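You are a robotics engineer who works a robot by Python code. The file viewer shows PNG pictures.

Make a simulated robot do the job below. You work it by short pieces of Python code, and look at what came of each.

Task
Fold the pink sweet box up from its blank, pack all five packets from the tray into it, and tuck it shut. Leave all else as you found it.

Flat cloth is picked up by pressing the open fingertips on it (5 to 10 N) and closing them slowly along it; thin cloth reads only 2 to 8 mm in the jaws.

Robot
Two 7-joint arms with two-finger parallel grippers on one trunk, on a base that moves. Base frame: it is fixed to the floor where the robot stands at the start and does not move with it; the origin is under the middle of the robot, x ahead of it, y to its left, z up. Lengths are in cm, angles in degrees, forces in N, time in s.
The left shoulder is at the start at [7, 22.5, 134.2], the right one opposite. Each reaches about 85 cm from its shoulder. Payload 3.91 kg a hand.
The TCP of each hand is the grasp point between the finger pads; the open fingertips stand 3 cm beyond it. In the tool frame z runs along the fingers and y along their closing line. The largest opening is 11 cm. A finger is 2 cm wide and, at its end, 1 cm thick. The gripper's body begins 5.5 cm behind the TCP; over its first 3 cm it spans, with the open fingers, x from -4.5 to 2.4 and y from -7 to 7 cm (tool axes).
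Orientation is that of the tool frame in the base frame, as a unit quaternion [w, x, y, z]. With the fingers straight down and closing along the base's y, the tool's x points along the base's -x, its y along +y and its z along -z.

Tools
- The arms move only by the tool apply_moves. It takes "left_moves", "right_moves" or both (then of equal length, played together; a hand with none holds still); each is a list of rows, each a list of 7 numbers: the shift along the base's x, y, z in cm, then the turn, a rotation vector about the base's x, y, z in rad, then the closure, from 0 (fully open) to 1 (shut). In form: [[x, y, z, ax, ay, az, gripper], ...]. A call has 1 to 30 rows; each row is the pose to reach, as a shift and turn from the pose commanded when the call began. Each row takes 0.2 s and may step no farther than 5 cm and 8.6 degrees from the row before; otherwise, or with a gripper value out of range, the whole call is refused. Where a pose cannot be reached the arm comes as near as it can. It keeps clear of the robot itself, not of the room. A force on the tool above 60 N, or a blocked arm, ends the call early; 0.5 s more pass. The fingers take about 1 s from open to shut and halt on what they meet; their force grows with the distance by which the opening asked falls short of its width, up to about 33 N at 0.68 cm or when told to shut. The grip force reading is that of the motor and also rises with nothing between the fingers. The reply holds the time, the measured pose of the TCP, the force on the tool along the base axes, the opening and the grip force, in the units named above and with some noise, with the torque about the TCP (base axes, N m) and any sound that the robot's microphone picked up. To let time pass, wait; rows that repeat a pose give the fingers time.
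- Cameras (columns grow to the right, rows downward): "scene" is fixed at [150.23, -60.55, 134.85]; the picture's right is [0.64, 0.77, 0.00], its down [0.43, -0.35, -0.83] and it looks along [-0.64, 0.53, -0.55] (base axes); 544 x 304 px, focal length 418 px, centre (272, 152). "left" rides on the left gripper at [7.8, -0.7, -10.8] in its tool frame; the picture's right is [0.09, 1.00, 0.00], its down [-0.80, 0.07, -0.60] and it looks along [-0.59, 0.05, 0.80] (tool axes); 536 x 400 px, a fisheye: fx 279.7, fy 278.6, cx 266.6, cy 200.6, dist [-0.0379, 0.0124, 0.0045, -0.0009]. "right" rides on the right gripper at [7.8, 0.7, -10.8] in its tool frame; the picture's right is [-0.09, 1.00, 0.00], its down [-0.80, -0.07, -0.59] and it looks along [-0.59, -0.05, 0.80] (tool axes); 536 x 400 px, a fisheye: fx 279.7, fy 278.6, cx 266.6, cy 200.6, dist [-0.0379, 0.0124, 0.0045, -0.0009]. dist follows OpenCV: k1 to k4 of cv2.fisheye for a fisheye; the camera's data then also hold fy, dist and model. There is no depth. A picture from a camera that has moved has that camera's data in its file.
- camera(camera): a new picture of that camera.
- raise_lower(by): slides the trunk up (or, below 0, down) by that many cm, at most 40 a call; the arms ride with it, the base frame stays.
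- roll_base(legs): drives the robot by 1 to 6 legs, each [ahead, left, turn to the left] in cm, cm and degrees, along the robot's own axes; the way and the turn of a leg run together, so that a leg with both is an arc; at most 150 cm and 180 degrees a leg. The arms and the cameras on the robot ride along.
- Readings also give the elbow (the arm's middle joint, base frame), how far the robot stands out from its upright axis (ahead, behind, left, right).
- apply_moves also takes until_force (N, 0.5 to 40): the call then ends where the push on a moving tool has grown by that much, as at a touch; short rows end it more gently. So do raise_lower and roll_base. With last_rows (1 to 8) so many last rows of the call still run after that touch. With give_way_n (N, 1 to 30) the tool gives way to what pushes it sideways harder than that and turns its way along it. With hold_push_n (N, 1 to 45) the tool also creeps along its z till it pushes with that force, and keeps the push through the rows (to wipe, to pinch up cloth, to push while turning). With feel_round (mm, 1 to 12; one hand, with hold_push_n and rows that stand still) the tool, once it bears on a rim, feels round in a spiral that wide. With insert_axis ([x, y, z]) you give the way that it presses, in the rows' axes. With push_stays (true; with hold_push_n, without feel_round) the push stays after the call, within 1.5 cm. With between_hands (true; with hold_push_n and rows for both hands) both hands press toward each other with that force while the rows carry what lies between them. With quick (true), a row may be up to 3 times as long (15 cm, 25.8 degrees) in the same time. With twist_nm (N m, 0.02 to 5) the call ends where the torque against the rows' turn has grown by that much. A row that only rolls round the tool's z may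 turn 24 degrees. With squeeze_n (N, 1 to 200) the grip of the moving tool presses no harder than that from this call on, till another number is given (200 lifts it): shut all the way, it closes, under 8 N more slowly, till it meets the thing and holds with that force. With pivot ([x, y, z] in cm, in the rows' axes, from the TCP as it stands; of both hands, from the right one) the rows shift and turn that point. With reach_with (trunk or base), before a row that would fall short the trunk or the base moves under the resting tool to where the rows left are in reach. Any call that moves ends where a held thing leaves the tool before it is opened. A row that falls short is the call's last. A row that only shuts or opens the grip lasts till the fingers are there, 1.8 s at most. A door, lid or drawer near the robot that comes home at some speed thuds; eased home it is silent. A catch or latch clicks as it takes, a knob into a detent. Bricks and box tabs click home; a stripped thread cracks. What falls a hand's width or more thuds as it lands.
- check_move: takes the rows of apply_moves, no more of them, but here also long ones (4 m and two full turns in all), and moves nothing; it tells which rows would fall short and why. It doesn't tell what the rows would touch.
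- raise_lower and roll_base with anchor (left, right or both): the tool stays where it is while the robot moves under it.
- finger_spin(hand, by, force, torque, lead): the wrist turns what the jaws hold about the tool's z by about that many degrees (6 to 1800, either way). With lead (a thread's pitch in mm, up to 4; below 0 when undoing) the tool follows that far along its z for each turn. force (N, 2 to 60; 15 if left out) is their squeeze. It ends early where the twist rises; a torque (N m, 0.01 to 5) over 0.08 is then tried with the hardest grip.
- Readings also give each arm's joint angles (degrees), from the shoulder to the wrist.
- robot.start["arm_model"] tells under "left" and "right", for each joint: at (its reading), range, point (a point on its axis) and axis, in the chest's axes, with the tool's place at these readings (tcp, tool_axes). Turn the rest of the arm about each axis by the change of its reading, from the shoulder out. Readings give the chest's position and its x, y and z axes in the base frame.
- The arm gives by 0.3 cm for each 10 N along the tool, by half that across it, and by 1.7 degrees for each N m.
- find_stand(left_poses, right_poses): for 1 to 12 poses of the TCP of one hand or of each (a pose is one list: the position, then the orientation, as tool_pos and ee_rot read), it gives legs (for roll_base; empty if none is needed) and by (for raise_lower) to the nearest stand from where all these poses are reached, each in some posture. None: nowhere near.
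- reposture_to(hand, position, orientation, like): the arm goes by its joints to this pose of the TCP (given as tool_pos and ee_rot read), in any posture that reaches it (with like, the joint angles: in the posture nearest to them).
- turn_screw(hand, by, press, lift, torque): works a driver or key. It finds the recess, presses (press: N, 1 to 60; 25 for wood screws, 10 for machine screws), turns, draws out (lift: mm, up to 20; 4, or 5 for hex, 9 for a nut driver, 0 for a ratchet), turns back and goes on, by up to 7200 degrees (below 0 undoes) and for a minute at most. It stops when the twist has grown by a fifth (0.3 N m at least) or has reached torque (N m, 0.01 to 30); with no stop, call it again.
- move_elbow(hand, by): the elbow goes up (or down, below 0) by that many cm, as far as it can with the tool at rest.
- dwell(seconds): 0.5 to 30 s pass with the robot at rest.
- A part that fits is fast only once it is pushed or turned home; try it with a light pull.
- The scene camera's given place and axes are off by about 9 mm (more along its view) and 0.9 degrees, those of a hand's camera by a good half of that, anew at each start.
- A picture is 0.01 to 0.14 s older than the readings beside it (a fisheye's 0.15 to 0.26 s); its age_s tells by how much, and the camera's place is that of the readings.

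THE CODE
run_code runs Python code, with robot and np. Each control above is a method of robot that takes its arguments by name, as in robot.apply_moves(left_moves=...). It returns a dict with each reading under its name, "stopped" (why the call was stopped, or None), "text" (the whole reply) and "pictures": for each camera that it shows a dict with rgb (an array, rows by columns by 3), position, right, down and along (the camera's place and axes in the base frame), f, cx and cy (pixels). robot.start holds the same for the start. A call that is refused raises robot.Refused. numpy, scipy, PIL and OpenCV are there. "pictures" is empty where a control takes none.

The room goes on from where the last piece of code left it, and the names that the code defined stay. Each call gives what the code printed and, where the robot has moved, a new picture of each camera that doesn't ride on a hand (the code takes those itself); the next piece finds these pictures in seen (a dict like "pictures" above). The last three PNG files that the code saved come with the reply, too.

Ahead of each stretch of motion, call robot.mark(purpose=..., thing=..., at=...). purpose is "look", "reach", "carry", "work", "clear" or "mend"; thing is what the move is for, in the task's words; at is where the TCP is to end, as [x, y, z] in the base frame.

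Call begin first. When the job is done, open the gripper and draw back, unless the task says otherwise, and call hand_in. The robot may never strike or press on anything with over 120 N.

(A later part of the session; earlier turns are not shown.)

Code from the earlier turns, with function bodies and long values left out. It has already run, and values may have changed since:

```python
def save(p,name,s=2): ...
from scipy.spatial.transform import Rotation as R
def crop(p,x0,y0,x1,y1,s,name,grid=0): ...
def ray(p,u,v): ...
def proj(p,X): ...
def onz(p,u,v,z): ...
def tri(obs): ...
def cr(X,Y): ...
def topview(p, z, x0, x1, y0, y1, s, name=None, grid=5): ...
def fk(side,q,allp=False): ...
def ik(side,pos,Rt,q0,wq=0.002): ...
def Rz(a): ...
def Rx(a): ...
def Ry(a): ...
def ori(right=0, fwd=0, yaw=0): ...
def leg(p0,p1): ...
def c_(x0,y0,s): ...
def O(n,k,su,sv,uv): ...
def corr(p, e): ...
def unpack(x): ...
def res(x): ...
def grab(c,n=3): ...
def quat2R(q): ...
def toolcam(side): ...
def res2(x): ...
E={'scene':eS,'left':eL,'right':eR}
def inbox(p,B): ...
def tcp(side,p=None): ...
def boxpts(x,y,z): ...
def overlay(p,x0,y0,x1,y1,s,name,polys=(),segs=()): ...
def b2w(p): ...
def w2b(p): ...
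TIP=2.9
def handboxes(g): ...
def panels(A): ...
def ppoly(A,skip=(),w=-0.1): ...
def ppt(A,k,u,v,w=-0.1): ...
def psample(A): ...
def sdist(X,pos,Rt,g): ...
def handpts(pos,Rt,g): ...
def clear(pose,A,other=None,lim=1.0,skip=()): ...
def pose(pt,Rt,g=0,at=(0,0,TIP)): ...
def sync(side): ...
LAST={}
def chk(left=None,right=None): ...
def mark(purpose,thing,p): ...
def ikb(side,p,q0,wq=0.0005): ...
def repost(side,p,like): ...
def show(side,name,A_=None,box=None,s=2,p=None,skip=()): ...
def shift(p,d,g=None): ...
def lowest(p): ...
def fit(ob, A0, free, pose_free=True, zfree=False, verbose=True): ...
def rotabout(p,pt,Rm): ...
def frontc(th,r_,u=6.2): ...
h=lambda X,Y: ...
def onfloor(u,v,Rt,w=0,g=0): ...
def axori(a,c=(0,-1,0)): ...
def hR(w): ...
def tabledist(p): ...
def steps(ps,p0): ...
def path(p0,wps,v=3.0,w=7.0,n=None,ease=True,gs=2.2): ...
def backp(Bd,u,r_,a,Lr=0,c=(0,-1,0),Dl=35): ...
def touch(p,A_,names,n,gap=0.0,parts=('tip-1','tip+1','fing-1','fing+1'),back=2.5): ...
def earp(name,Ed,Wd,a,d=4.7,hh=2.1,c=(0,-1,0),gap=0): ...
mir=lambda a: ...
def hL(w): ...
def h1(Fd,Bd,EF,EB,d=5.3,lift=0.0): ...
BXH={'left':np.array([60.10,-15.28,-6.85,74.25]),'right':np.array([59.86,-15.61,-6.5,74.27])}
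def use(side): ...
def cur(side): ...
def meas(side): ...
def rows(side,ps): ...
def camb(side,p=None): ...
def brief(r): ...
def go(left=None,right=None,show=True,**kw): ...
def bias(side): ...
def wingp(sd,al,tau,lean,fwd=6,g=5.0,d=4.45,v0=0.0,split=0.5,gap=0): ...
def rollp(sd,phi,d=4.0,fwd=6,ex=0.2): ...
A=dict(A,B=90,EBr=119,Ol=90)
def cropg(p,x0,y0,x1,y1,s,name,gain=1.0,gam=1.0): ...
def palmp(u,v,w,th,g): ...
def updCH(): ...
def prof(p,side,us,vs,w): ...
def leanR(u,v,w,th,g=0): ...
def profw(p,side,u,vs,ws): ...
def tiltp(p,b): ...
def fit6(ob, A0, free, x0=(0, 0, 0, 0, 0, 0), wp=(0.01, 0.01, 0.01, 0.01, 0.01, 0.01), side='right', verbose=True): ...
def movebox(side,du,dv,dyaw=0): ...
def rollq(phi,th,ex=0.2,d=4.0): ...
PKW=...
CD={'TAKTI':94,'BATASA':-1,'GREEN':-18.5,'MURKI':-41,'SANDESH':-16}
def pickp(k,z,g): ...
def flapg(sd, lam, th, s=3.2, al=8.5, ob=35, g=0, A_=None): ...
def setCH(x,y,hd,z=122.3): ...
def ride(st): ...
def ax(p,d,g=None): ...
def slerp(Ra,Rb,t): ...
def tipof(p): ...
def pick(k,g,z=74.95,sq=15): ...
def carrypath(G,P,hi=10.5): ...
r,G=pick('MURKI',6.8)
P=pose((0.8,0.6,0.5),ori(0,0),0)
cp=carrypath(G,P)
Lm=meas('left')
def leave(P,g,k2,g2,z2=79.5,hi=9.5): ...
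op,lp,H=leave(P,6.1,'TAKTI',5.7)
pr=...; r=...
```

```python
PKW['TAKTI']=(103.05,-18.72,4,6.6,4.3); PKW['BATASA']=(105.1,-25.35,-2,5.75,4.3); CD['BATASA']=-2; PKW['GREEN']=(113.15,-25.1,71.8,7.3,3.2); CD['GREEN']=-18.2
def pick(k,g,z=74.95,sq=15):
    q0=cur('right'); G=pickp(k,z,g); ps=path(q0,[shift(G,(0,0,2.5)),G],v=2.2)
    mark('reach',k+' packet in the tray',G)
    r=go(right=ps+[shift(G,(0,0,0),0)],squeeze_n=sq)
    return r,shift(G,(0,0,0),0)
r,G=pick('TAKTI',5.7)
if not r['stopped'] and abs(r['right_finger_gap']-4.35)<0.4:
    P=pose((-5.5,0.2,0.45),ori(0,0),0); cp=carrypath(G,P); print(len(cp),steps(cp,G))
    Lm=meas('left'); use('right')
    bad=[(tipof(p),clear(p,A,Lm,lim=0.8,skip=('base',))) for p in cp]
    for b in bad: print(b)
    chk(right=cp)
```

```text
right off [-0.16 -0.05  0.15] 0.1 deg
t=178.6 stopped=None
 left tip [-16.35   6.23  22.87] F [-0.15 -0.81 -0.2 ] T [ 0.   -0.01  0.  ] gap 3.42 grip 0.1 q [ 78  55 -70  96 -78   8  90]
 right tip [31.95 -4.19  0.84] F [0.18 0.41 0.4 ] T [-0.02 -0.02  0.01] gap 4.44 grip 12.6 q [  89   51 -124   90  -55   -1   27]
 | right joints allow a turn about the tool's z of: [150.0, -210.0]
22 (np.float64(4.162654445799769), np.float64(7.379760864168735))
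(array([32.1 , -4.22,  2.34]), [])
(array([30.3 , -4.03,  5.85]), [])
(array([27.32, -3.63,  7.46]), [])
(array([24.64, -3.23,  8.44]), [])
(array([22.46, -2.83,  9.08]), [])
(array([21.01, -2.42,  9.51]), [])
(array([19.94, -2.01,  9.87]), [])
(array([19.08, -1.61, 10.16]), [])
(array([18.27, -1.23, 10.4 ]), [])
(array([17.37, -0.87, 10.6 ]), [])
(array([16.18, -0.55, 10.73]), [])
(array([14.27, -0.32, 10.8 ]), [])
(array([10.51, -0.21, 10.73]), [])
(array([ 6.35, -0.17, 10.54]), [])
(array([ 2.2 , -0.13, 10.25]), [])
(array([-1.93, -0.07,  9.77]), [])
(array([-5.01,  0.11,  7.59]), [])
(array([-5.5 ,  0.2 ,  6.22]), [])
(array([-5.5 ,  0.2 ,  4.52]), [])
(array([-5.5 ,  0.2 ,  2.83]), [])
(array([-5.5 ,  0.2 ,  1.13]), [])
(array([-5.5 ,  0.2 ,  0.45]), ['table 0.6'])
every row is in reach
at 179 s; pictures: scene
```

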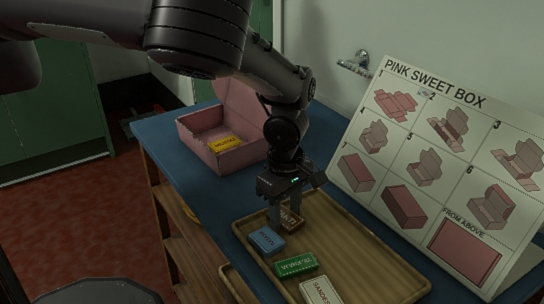

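```python
def flow(p0,pts,R1_,g1,i0,i1,v=4.3,w=7.8):
    # tip through pts; orientation and opening change evenly between pts[i0] and pts[i1]
    X=np.array([tipof(p0)]+list(pts),float); t=np.r_[0,np.cumsum(np.linalg.norm(np.diff(X,axis=0),axis=1))]
    fr=np.clip((t-t[i0+1])/(t[i1+1]-t[i0+1]),0,1)
    wps=[pose(x,slerp(p0[1],R1_,f),p0[2]+(g1-p0[2])*f) for x,f in zip(X[1:],fr[1:])]
    return path(p0,wps,v=v,w=w)
def carrypath(G,P,hi=10.5):
    a=tipof(G); b=tipof(P)
    pts=[a+[-0.2,0,2.5],[a[0]*0.75+b[0]*0.25,a[1]*0.7+b[1]*0.3,hi-1.5],[max(14,b[0]+7),b[1]-0.5,hi+0.3],[min(b[0]+1.5,6.5),b[1]-0.2,hi-1.2],[b[0],b[1],6.0]]
    ps=flow(G,pts,P[1],0,0,3)
    return ps[:-1]+path(pose([b[0],b[1],6.9],P[1],0),[P],v=2.2)
def leave(P,g,k2,g2,z2=79.5,hi=9.5):
    P1=shift(P,(0,0,-0.1),g); b=tipof(P1); H=pickp(k2,z2,g2); a=tipof(H)
    pts=[b+[0,0,6.0-b[2]],[min(b[0]+2,6.5),b[1]-0.8,hi-0.8],[max(15,b[0]+8),b[1]*0.6+a[1]*0.4-1,hi+0.3],[a[0]-5,a[1]*0.85+b[1]*0.15,a[2]+2.2],a]
    return P1,flow(P1,pts,H[1],g2,1,4),H
P=pose((-5.5,0.2,0.55),ori(0,0),0); cp=carrypath(G,P); print(len(cp),steps(cp,G),[c for p in cp for c in clear(p,A,Lm,lim=1.0,skip=('base',))])
mark('carry','TAKTI packet into the pink sweet box',P)
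r=go(right=cp)
pr=grab('right',2); cropg(pr,0,0,536,400,2,'r.png',1.2,0.9)
```

```text
20 (np.float64(3.8241922900558496), np.float64(7.583687380818749)) ['table 0.7']
  right off [0.27 0.14 0.01] 0.2 deg
t=183.7 stopped=None
 left tip [-16.46   6.34  22.88] F [-0.09 -0.21  0.  ] T [ 0.01 -0.01 -0.03] gap 3.42 grip 0.1 q [ 77  55 -71  96 -77   8  90]
 right tip [-5.64  0.42  0.46] F [ 0.29  0.12 -0.6 ] T [0. 0. 0.] gap 4.44 grip 12.2 q [  78   -7 -113   58  -65    2  153]
 | right joints allow a turn about the tool's z of: [60.0, -350.0]
at 184 s; pictures: scene, r.png
```

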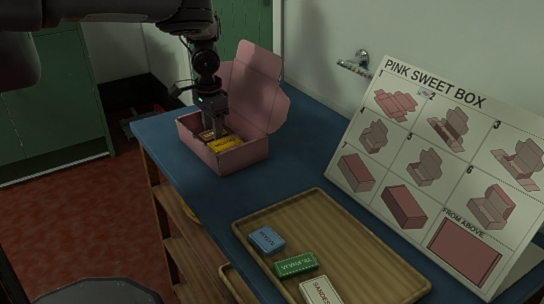

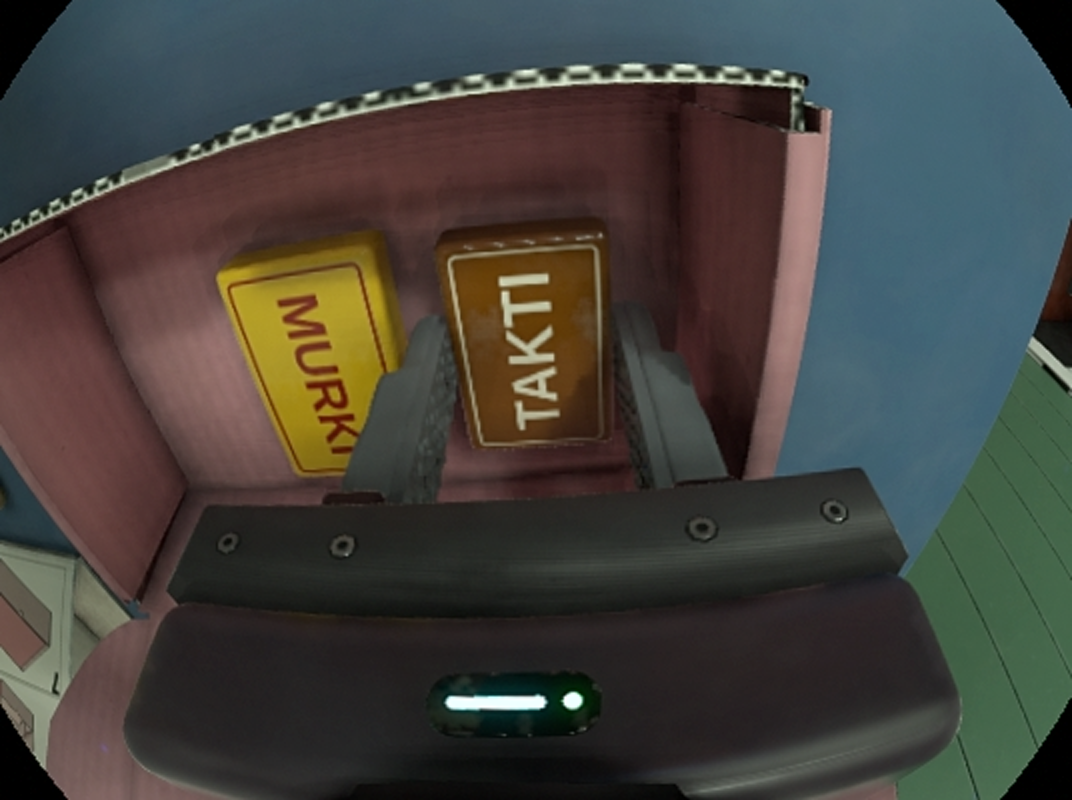

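```python
def release_and_pick(P,g,k1,k2,g2,z=74.95,hi=9.5):
    P1=shift(P,(0,0,-0.1),g); b=tipof(P1); G=pickp(k2,z,g2); a=tipof(G)
    pts=[b+[0,0,6.0-b[2]],[min(b[0]+2,6.5),b[1]-0.8,hi-0.8],[max(15,b[0]+8),b[1]*0.6+a[1]*0.4-1,hi+0.3],[a[0]-4,a[1]*0.9+b[1]*0.1,a[2]+6.8],a+[0,0,3.6]]
    lp=flow(P1,pts,G[1],g2,1,3)[:-1]+path(shift(G,(0,0,4.4)),[G],n=3,ease=False)
    lp[-3:]=[shift(G,(0,0,2.6)),shift(G,(0,0,0.9)),G]
    bad=[c for p in lp for c in clear(p,A,Lm,lim=0.5,skip=('base',)) if not c.startswith('table')]; print(len(lp),steps(lp,P1),bad)
    t=robot.check_move(right_moves=rows('right',lp))['text']; print(t)
    if bad or 'every row' not in t: return None,None
    mark('clear',k1+' packet',lp[2])
    r=go(right=[P1,P1],show=False); print(r['stopped'],r['right_finger_gap'])
    if r['stopped'] or r['right_finger_gap']<g-0.4: return None,None
    mark('reach',k2+' packet in the tray',G)
    r=go(right=lp+[shift(G,(0,0,0),0)],squeeze_n=15)
    return r,shift(G,(0,0,0),0)
r,G=release_and_pick(P,5.35,'TAKTI','GREEN',5.0)
pr=grab('right',2); cropg(pr,0,0,536,400,2,'r.png',1.2,0.9)
```

```text
17 (np.float64(4.17675385744267), np.float64(1.8217901654020099)) ['Sl/fing+1 0.5', 'Il/fing+1 0.5']
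every row is in reach
at 184 s; pictures: scene, r.png
```

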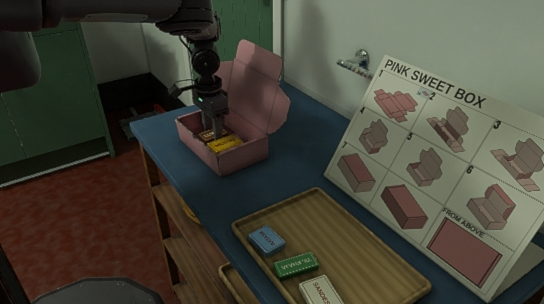

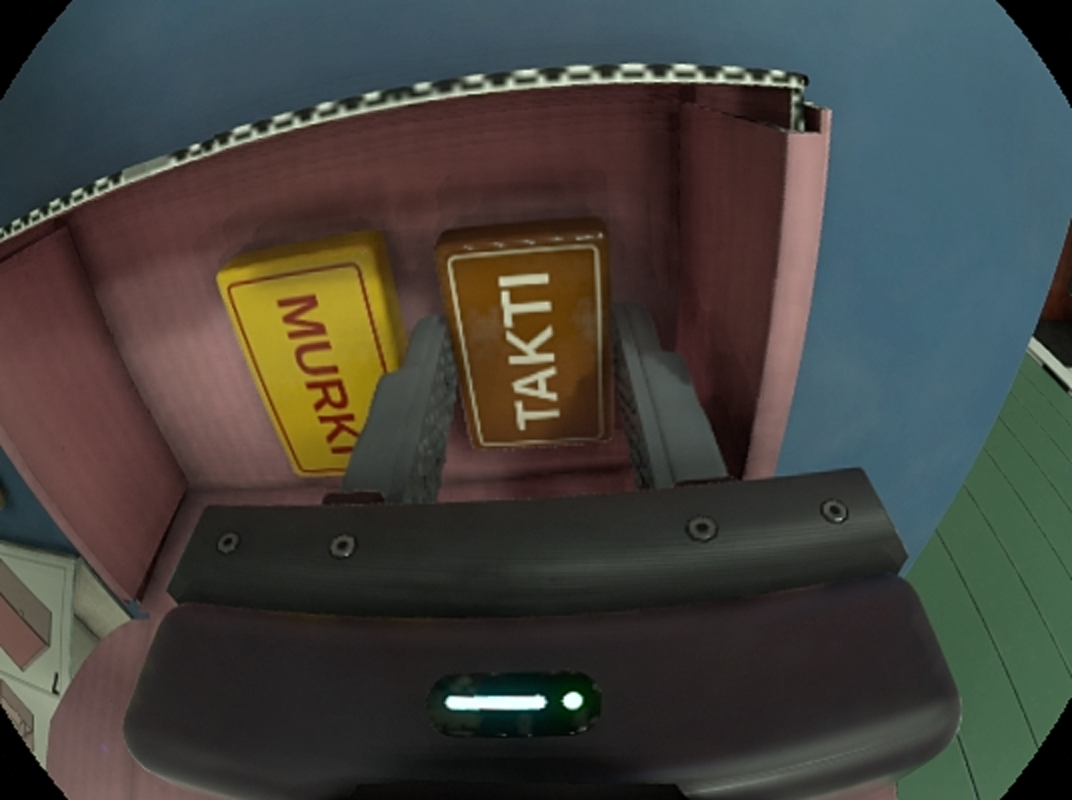

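```python
def release_and_pick(P,g,k1,k2,g2,z=74.95,hi=9.5):
    P1=shift(P,(0,0,-0.1),g); b=tipof(P1); G=pickp(k2,z,g2); a=tipof(G)
    pts=[b+[0,0,6.0-b[2]],[min(b[0]+2,6.5),b[1]-0.8,hi-0.8],[max(15,b[0]+8),b[1]*0.6+a[1]*0.4-1,hi+0.3],[a[0]-4,a[1]*0.9+b[1]*0.1,a[2]+6.8],a+[0,0,3.6]]
    lp=flow(P1,pts,G[1],g2,1,3)[:-1]+[shift(G,(0,0,2.6)),shift(G,(0,0,0.9)),G]
    bad=[c for p in lp for c in clear(p,A,Lm,lim=0.25,skip=('base',)) if not c.startswith('table')]; print(len(lp),steps(lp,P1),bad)
    t=robot.check_move(right_moves=rows('right',lp))['text']; print(t)
    if bad or 'every row' not in t: return None,None
    mark('clear',k1+' packet',lp[2])
    r=go(right=[P1,P1],show=False); print(r['stopped'],r['right_finger_gap'])
    if r['stopped'] or r['right_finger_gap']<g-0.4: return None,None
    mark('reach',k2+' packet in the tray',G)
    r=go(right=lp+[shift(G,(0,0,0),0)],squeeze_n=15)
    return r,shift(G,(0,0,0),0)
r,G=release_and_pick(P,5.35,'TAKTI','GREEN',5.0)
pr=grab('right',2); cropg(pr,0,0,536,400,2,'r.png',1.2,0.9)
```

```text
17 (np.float64(4.17675385744267), np.float64(1.8217901654020099)) []
every row is in reach
None 5.34
  right off [0.08 0.31 0.14] 0.4 deg
t=190.6 stopped=None
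 left tip [-16.27   6.29  22.88] F [ 0.29  0.22 -0.5 ] T [-0.03 -0.01 -0.03] gap 3.42 grip 0.1 q [ 79  55 -72  96 -77   9  90]
 right tip [42.47 -9.83  0.7 ] F [0.08 0.31 0.  ] T [ 0.   -0.02  0.02] gap 3.39 grip 15.9 q [  86   69 -120   91  -56   -2  122]
 | right joints allow a turn about the tool's z of: [50.0, -300.0]
at 191 s; pictures: scene, r.png
```

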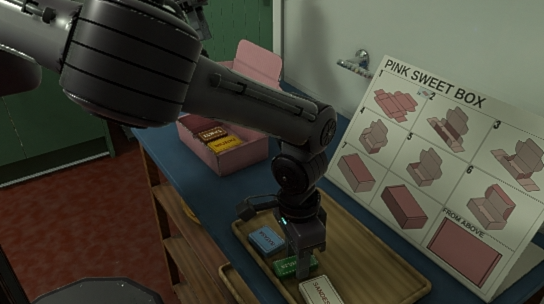

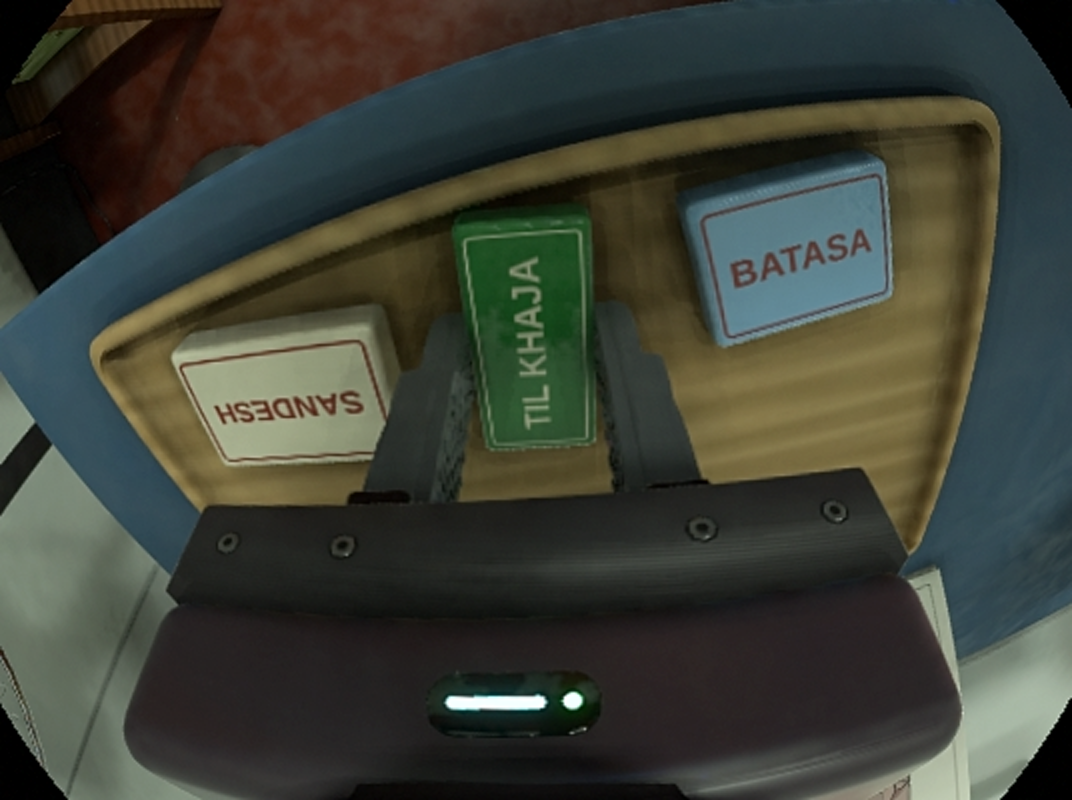

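```python
R5=pr
def carrypath(G,P,hi=10.5):
    a=tipof(G); b=tipof(P)
    pts=[a+[-0.2,0,2.5],[a[0]*0.75+b[0]*0.25,a[1]*0.7+b[1]*0.3,hi-1.5],[max(14,b[0]+7),b[1]-0.5,hi+0.3],[min(b[0]+1.5,6.7),b[1]-0.2,hi-1.2],[b[0],b[1],6.0]]
    ps=flow(G,pts,P[1],0,0,3)
    return ps[:-1]+path(pose([b[0],b[1],6.9],P[1],0),[P],v=2.2)
P=pose((6.35,0.6,0.5),ori(0,0),0); cp=carrypath(G,P)
bad=[c for p in cp for c in clear(shift(p,(0,0,0),3.4),A,Lm,lim=0.45,skip=('base',)) if not c.startswith('table')]; print(len(cp),steps(cp,G),bad)
if not bad:
    mark('carry','TIL KHAJA packet into the pink sweet box',P)
    r=go(right=cp)
    pr=grab('right',2); cropg(pr,0,0,536,400,2,'r.png',1.2,0.9)
topview(corr(R5,E['right']),76.3,100,128,-32,-18,36,'r2.png',2)
```

```text
16 (np.float64(4.250949672662972), np.float64(1.7856784626735414)) []
  right off [-0.13  0.1   0.1 ] 0.2 deg
t=194.9 stopped=None
 left tip [-16.45   6.35  22.94] F [0.29 0.12 0.3 ] T [0.01 0.   0.01] gap 3.42 grip 0.0 q [ 77  55 -71  96 -77   8  90]
 right tip [6.14 0.7  0.33] F [-0.66 -0.64 -0.2 ] T [ 0.02 -0.01  0.  ] gap 3.39 grip 16.6 q [  80   13 -111   73  -64   -3  147]
 | right joints allow a turn about the tool's z of: [30.0, -340.0]
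at 195 s; pictures: scene, r.png, r2.png
```

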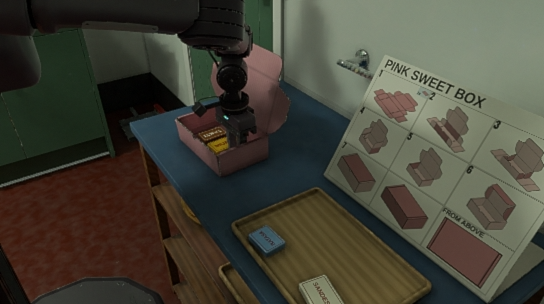

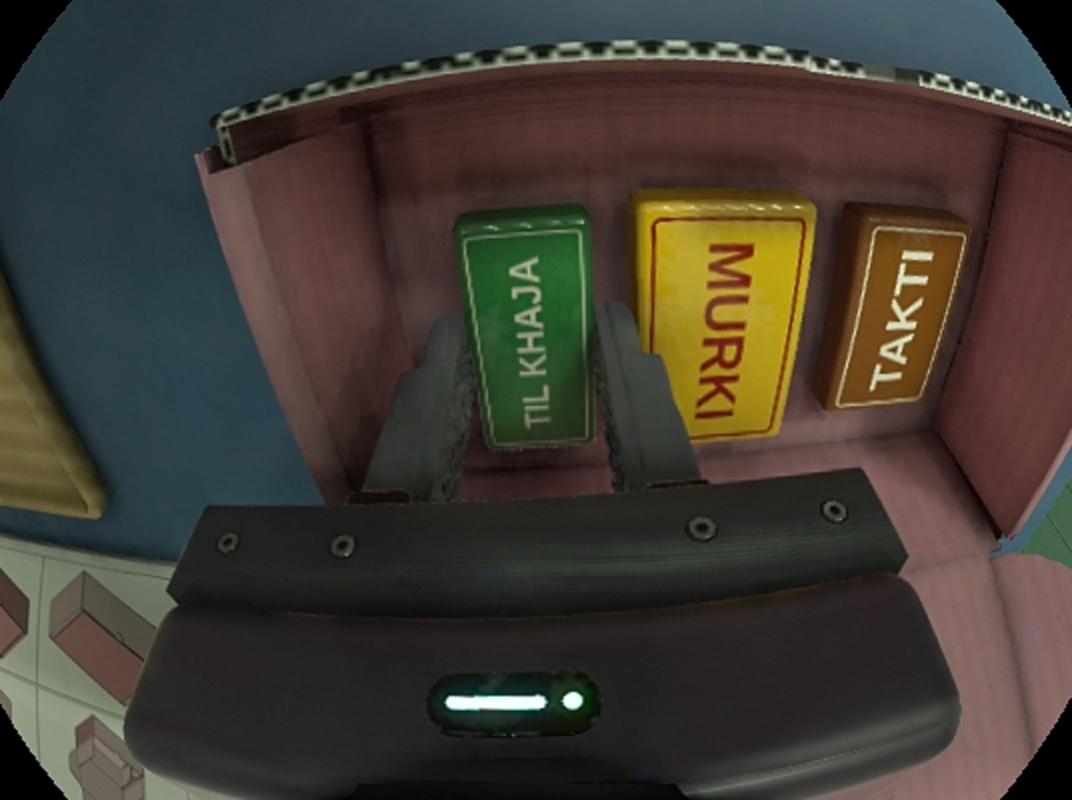

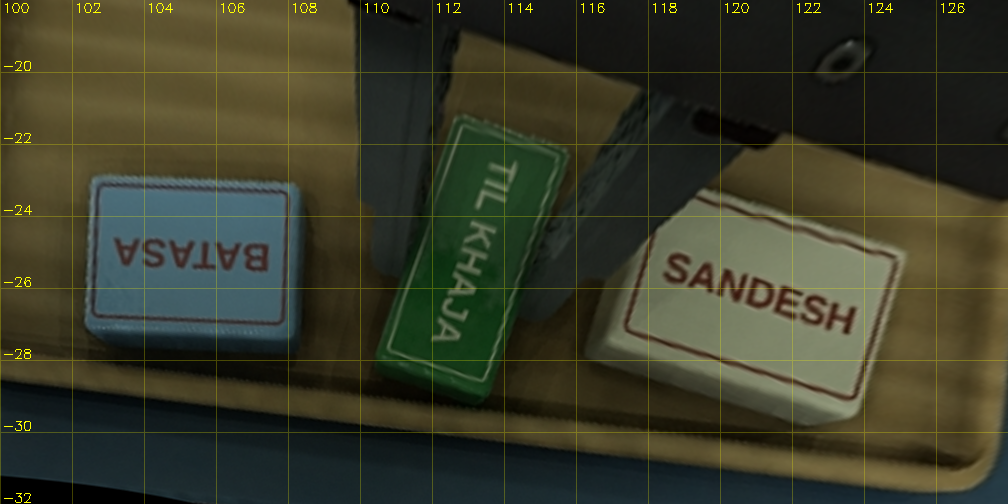

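```python
PKW['SANDESH']=(121.1,-26.2,-16,7.3,4.7); PKW['BATASA']=(105.2,-25.2,-2,5.9,4.3)
r,G=release_and_pick(P,4.3,'TIL KHAJA','SANDESH',9.3)
pr=grab('right',2); cropg(pr,0,0,536,400,2,'r.png',1.2,0.9)
```

```text
17 (np.float64(4.0467123896134), np.float64(1.5533586617929922)) ['Sr/fing-1 0.2', 'Ir/fing-1 0.2']
every row is in reach
at 195 s; pictures: scene, r.png
```

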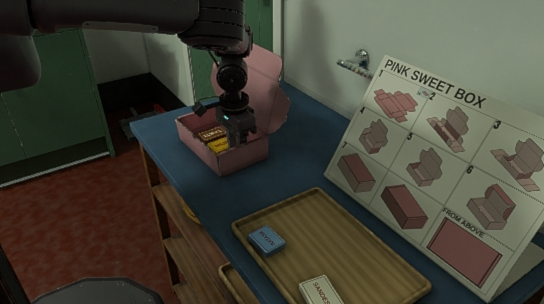

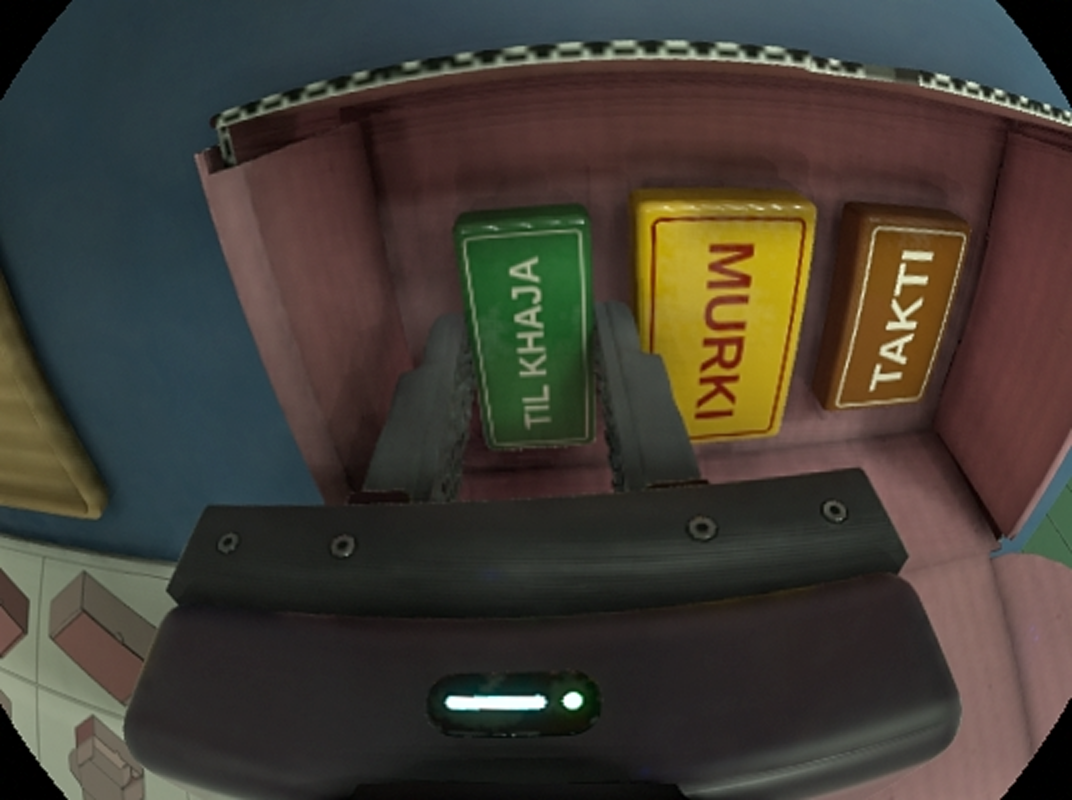

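```python
r,G=release_and_pick(shift(P,(-0.05,0,0)),4.15,'TIL KHAJA','SANDESH',9.3)
pr=grab('right',2); cropg(pr,0,0,536,400,2,'r.png',1.2,0.9)
```

```text
17 (np.float64(4.046087303103082), np.float64(1.5531230382172356)) []
every row is in reach
None 4.12
  right off [-0.18  0.1   0.2 ] 0.4 deg
t=201.9 stopped=None
 left tip [-16.39   6.21  22.93] F [-0.73  0.56 -1.2 ] T [-0.02  0.02 -0.02] gap 3.42 grip 0.0 q [ 78  55 -71  96 -77   8  90]
 right tip [ 50.4  -10.55   0.71] F [-0.36 -0.72  0.2 ] T [-0.03  0.12  0.03] gap 7.44 grip 12.4 q [  87   72 -122   80  -54    4  108]
 | right joints allow a turn about the tool's z of: [70.0, -280.0]
at 202 s; pictures: scene, r.png
```

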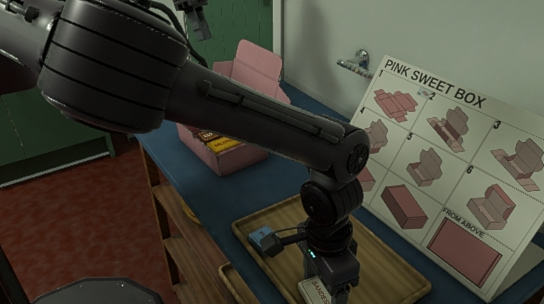

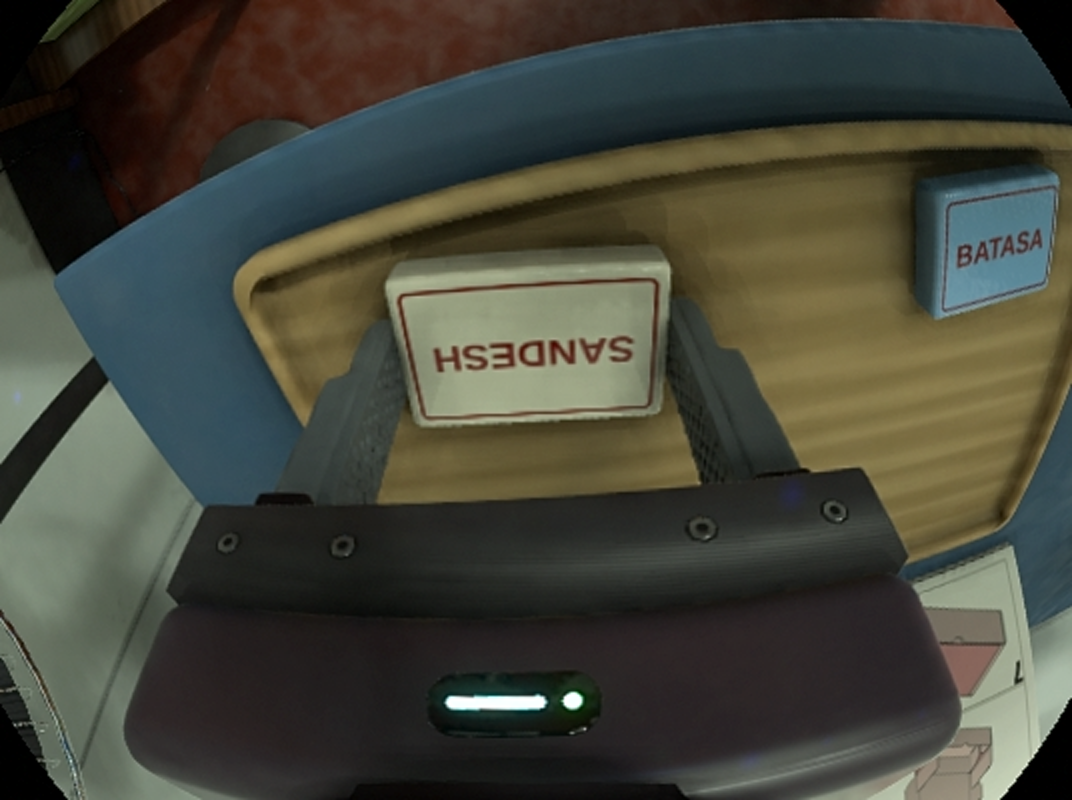

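```python
P=pose((3.5,0.8,2.25),ori(0,0),0); cp=carrypath(G,P)
bad=[c for p in cp for c in clear(shift(p,(0,0,0),7.45),A,Lm,lim=0.6,skip=('base',)) if not c.startswith('table')]; print(len(cp),steps(cp,G),bad)
if not bad:
    mark('carry','SANDESH packet into the pink sweet box',P)
    r=go(right=cp)
    pr=grab('right',2); cropg(pr,0,0,536,400,2,'r.png',1.2,0.9)
```

```text
18 (np.float64(4.018305573332869), np.float64(1.1585908464075163)) []
  right off [-0.06  0.08  0.01] 0.1 deg
t=206.0 stopped=None
 left tip [-16.32   6.26  22.94] F [ 0.42 -0.28 -0.7 ] T [-0.01  0.04  0.  ] gap 3.42 grip 0.0 q [ 78  55 -71  97 -77   9  90]
 right tip [3.24 0.83 2.16] F [ 0.   0.  -0.6] T [-0.    0.02  0.01] gap 7.44 grip 12.6 q [  82    9 -111   72  -67   -1  150]
 | right joints allow a turn about the tool's z of: [30.0, -340.0]
at 206 s; pictures: scene, r.png
```

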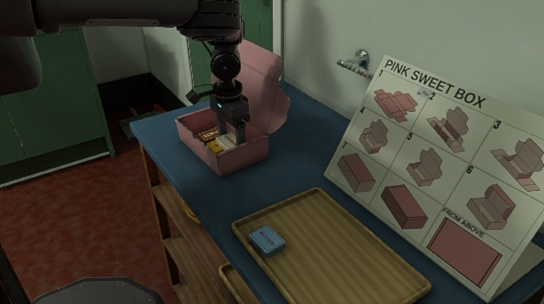

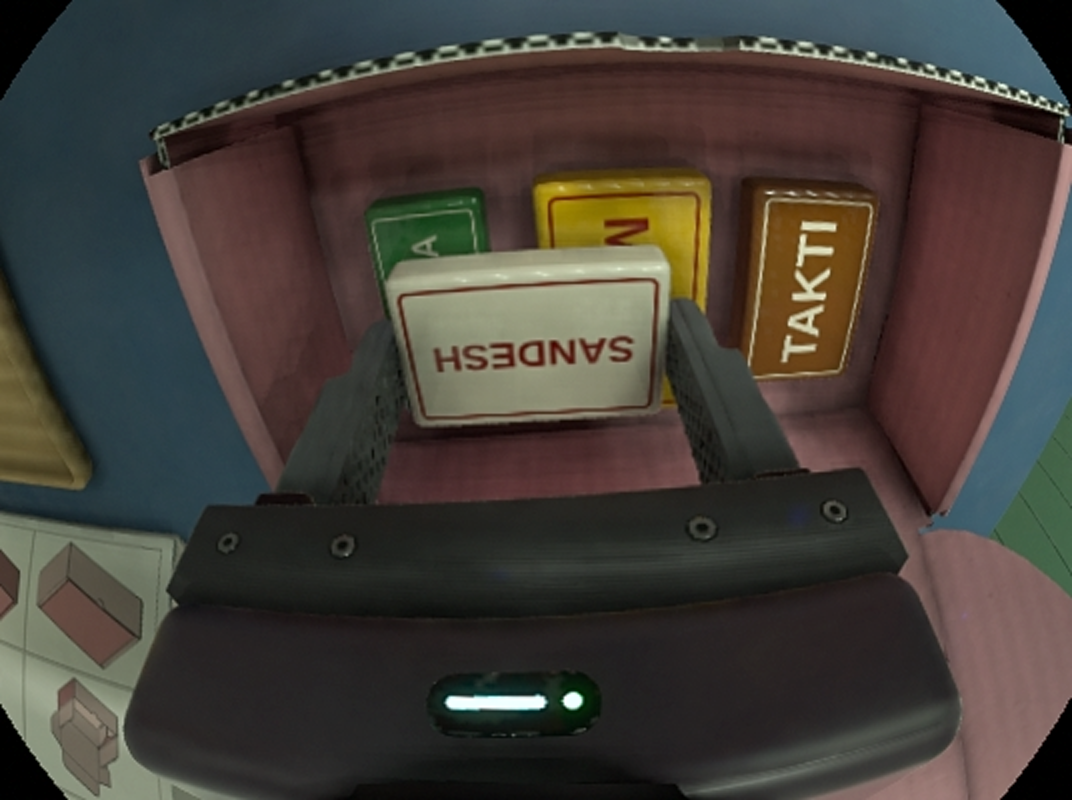

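```python
r,G=release_and_pick(shift(P,(0,0,-0.15)),8.4,'SANDESH','BATASA',8.0)
pr=grab('right',2); cropg(pr,0,0,536,400,2,'r.png',1.2,0.9)
pl=grab('left',3); cropg(pl,100,0,310,160,5,'l.png',1.3,0.9)
```

```text
13 (np.float64(4.102475173959098), np.float64(0.2685637627878103)) []
every row is in reach
None 8.46
  right off [0.07 0.17 0.  ] 0.3 deg
t=211.9 stopped=None
 left tip [-16.38   6.39  22.88] F [-0.59 -0.14 -0.3 ] T [0.01 0.   0.01] gap 3.42 grip 0.1 q [ 78  55 -71  96 -77   8  90]
 right tip [ 34.57 -10.53   0.59] F [-0.4  -0.02  2.3 ] T [ 0.03 -0.03  0.  ] gap 5.94 grip 12.6 q [  83   64 -118  100  -57   -8  117]
 | right joints allow a turn about the tool's z of: [60.0, -290.0]
at 212 s; pictures: scene, r.png, l.png
```

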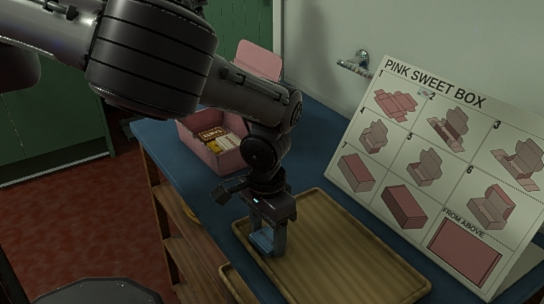

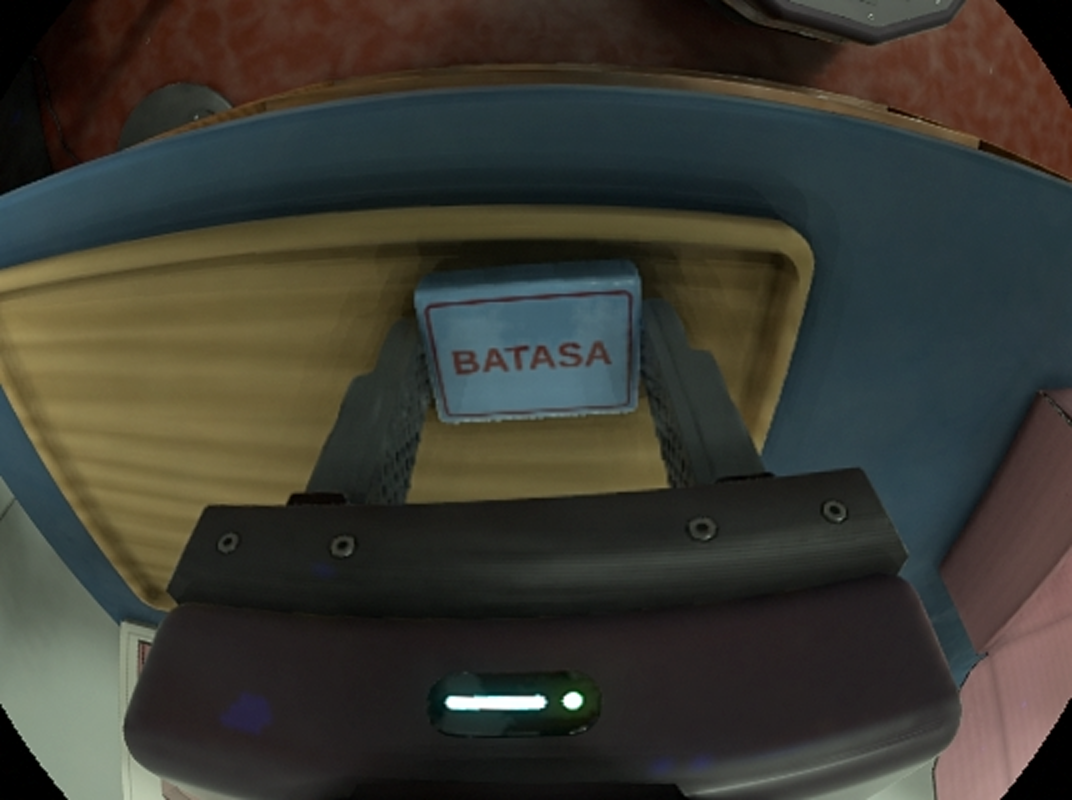

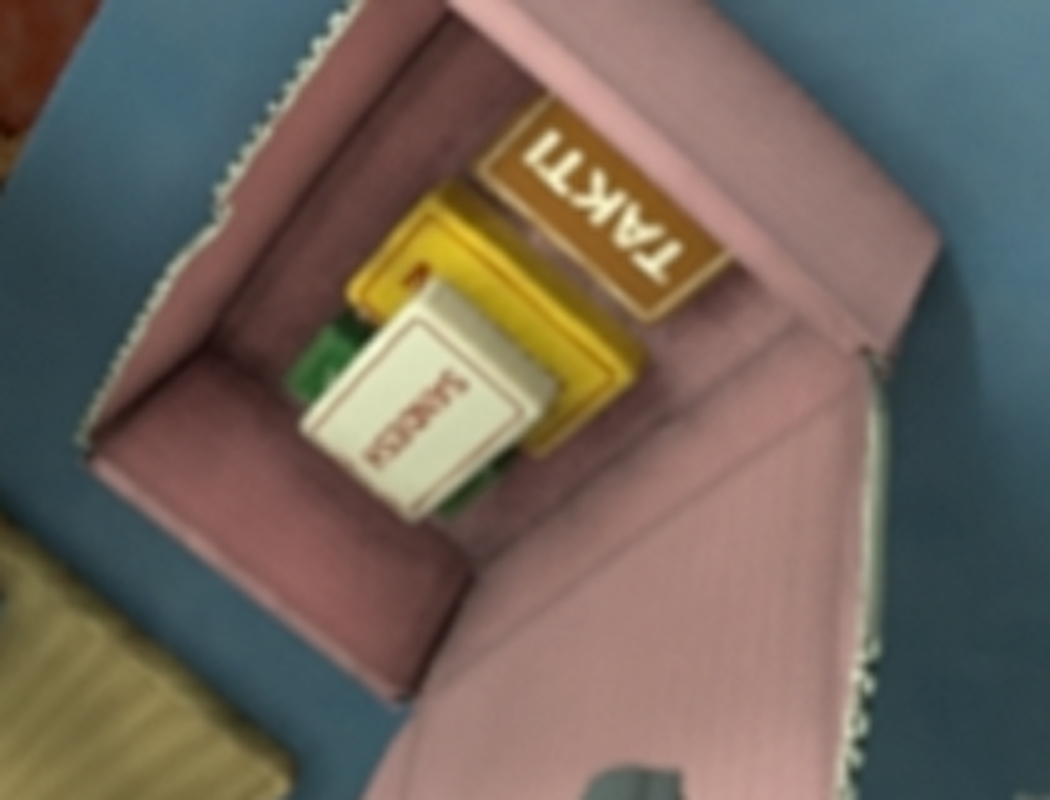

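```python
P=pose((-4.9,0.6,2.3),ori(0,0),0); cp=carrypath(G,P)
bad=[c for p in cp for c in clear(shift(p,(0,0,0),5.95),A,Lm,lim=0.5,skip=('base',)) if not c.startswith('table')]; print(len(cp),steps(cp,G),bad)
print([tipof(p).round(1).tolist() for p in cp[-7:]])
if not bad:
    mark('carry','BATASA packet into the pink sweet box',P)
    r=go(right=cp)
    pr=grab('right',2); cropg(pr,0,0,536,400,2,'r.png',1.2,0.9)
    pl=grab('left',4); PL5=pl; cropg(pl,0,0,536,400,2,'l.png',1.2,0.9)
```

```text
16 (np.float64(4.18220278018154), np.float64(0.16077771576510386)) []
[[2.8, 0.3, 10.3], [-1.3, 0.3, 9.8], [-4.4, 0.5, 7.6], [-4.9, 0.6, 6.2], [-4.9, 0.6, 4.6], [-4.9, 0.6, 3.0], [-4.9, 0.6, 2.3]]
  right off [0.08 0.1  0.06] 0.2 deg
t=215.4 stopped=None
 left tip [-16.46   6.34  22.88] F [0.77 0.55 1.4 ] T [-0.04 -0.03 -0.01] gap 3.42 grip 0.1 q [ 78  55 -71  96 -77   8  90]
 right tip [-4.89  0.64  2.32] F [-0.09 -0.11  0.6 ] T [ 0.02 -0.03  0.01] gap 5.94 grip 12.8 q [  80   -5 -110   60  -68    0  153]
 | right joints allow a turn about the tool's z of: [30.0, -350.0]
at 215 s; pictures: scene, r.png, l.png
```

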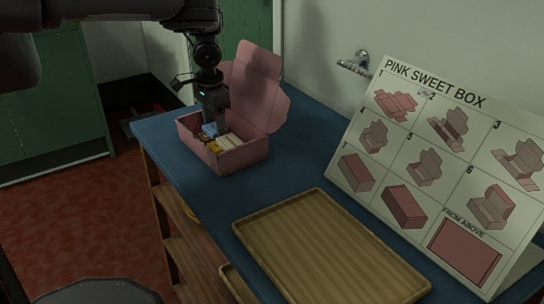

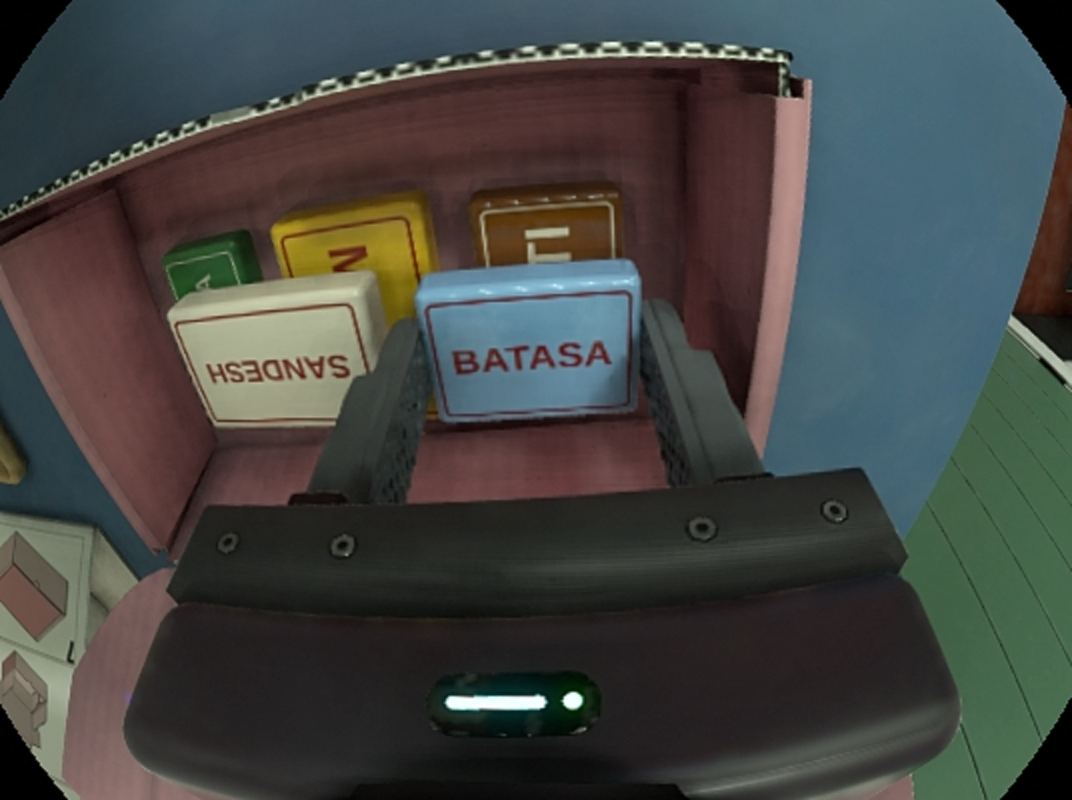

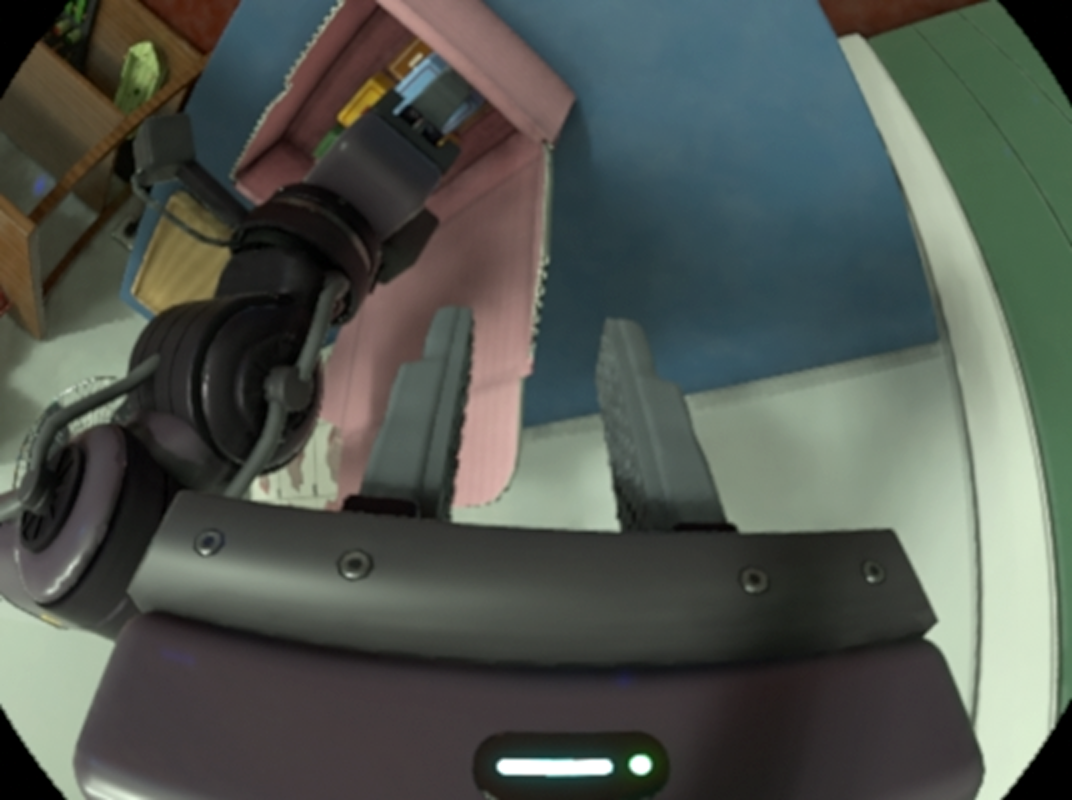

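```python
cropg(pl,160,60,300,260,5,'l.png',1.3,0.9)
S4=grab('scene',6); cropg(S4,165,30,305,185,6,'s.png',1.5,0.9)
def tuckg(lam,T,gam=45,u=5.5,s=2.2,g=0.45,A_=None):
    Aq=dict(A_ or A); Aq['L']=90+lam-Aq['B']; Aq['T']=T; M=panels(Aq)['T'][0]
    pt=(M@np.array([u,25.75+s,-0.1,1]))[:3]; du=M[:3,0]; ds=M[:3,1]; o=np.radians(gam)
    return pose(pt,axori(ds*np.cos(o)+du*np.sin(o),du*np.cos(o)-ds*np.sin(o)),g),Aq
def vg(lam,T,a=3.0,b=3.6,u=3.0,A_=None):
    # back finger's inner tip edge on the lid, a from the corner; front finger's on the tuck, b from the corner
    Aq=dict(A_ or A); Aq['L']=90+lam-Aq['B']; Aq['T']=T; Pn=panels(Aq)
    p1=(Pn['L'][0]@np.array([u,25.75-a,-0.2,1]))[:3]; p2=(Pn['T'][0]@np.array([u,25.75+b,-0.2,1]))[:3]
    y=p2-p1; g=np.linalg.norm(y); y/=g; x=np.array([1.,0,0]); z=np.cross(x,y)
    return pose((p1+p2)/2,np.array([x,y,z]).T,g),Aq
use('right')
r=LAST['r']; st=r['robot x, y, heading']; qr=np.array(r['right_joint angles']); ql=np.array(r['left_joint angles'])
for z in(122.3,114,108):
  for back in(0,5):
    setCH(st[0]-back*np.cos(np.radians(st[2])),st[1]-back*np.sin(np.radians(st[2])),st[2],z); print('z',z,'back',back)
    q=qr.copy(); o=''
    for nm,p in [('t0',tuckg(5,0)[0]),('t50',tuckg(2,55)[0]),('t110',tuckg(0,110)[0]),('t50',tuckg(2,55)[0]),('f0',flapg('r',5,0)[0]),('f45',flapg('r',8,45)[0]),('f92',flapg('r',15,92)[0]),('f92b',flapg('r',46,92)[0]),('v0',vg(46,70)[0]),('v1',vg(70,100)[0])]:
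        q,e,mg,el=ikb('right',p,q); o+=' %s %.1f/%.0f'%(nm,e,mg)
    print(o); q=ql.copy(); o=''
    for nm,p in [('g',flapg('l',-17,40)[0]),('f40',flapg('l',5,40)[0]),('f92',flapg('l',15,92)[0]),('f92b',flapg('l',46,92)[0])]:
        q,e,mg,el=ikb('left',p,q); o+=' %s %.1f/%.0f'%(nm,e,mg)
    print(o,q.round(0))
updCH()
```

```text
z 122.3 back 0
 t0 0.0/35 t50 0.0/33 t110 0.0/54 t50 0.0/33 f0 0.0/28 f45 0.0/34 f92 0.0/25 f92b 0.0/35 v0 2.2/0 v1 0.0/29
 g 0.0/26 f40 0.0/30 f92 0.0/22 f92b 0.0/0 [  81.   11. -147.  109.  -15. -106.  164.]
z 122.3 back 5
 t0 0.0/35 t50 0.0/43 t110 0.0/60 t50 0.0/44 f0 0.0/28 f45 0.0/42 f92 0.0/33 f92b 0.0/37 v0 0.9/0 v1 0.0/37
 g 0.0/26 f40 0.0/40 f92 0.0/31 f92b 0.0/31 [ -9.  14. -46.  99.  53.  -8.   9.]
z 114 back 0
 t0 0.0/33 t50 0.0/26 t110 0.0/40 t50 0.0/26 f0 0.0/26 f45 0.0/28 f92 0.0/18 f92b 0.0/24 v0 6.4/0 v1 0.0/20
 g 0.0/23 f40 0.0/25 f92 0.0/15 f92b 0.0/7 [  86.   24. -134.  122.  -28. -108.  161.]
z 114 back 5
 t0 0.0/33 t50 0.0/37 t110 0.0/50 t50 0.0/37 f0 0.0/26 f45 0.0/35 f92 0.0/27 f92b 0.0/30 v0 5.2/0 v1 0.0/26
 g 0.0/23 f40 0.0/32 f92 0.0/24 f92b 0.0/8 [  93.   21. -139.  117.  -19.  -99.  156.]
z 108 back 0
 t0 0.0/31 t50 0.0/23 t110 0.0/32 t50 0.0/24 f0 0.0/25 f45 0.0/26 f92 0.4/0 f92b 0.0/7 v0 0.0/21 v1 0.0/19
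 g 0.0/21 f40 0.0/23 f92 3.1/0 f92b 0.0/7 [  84.   34. -120.  131.  -38. -108.  155.]
z 108 back 5
 t0 0.0/32 t50 0.0/34 t110 0.0/42 t50 0.0/35 f0 0.0/25 f45 0.0/31 f92 0.0/9 f92b 0.0/1 v0 0.0/19 v1 0.0/20
 g 0.0/22 f40 0.0/28 f92 1.3/0 f92b 0.0/17 [  93.   31. -126.  124.  -31.  -98.  154.]
at 215 s; pictures: l.png, s.png
```

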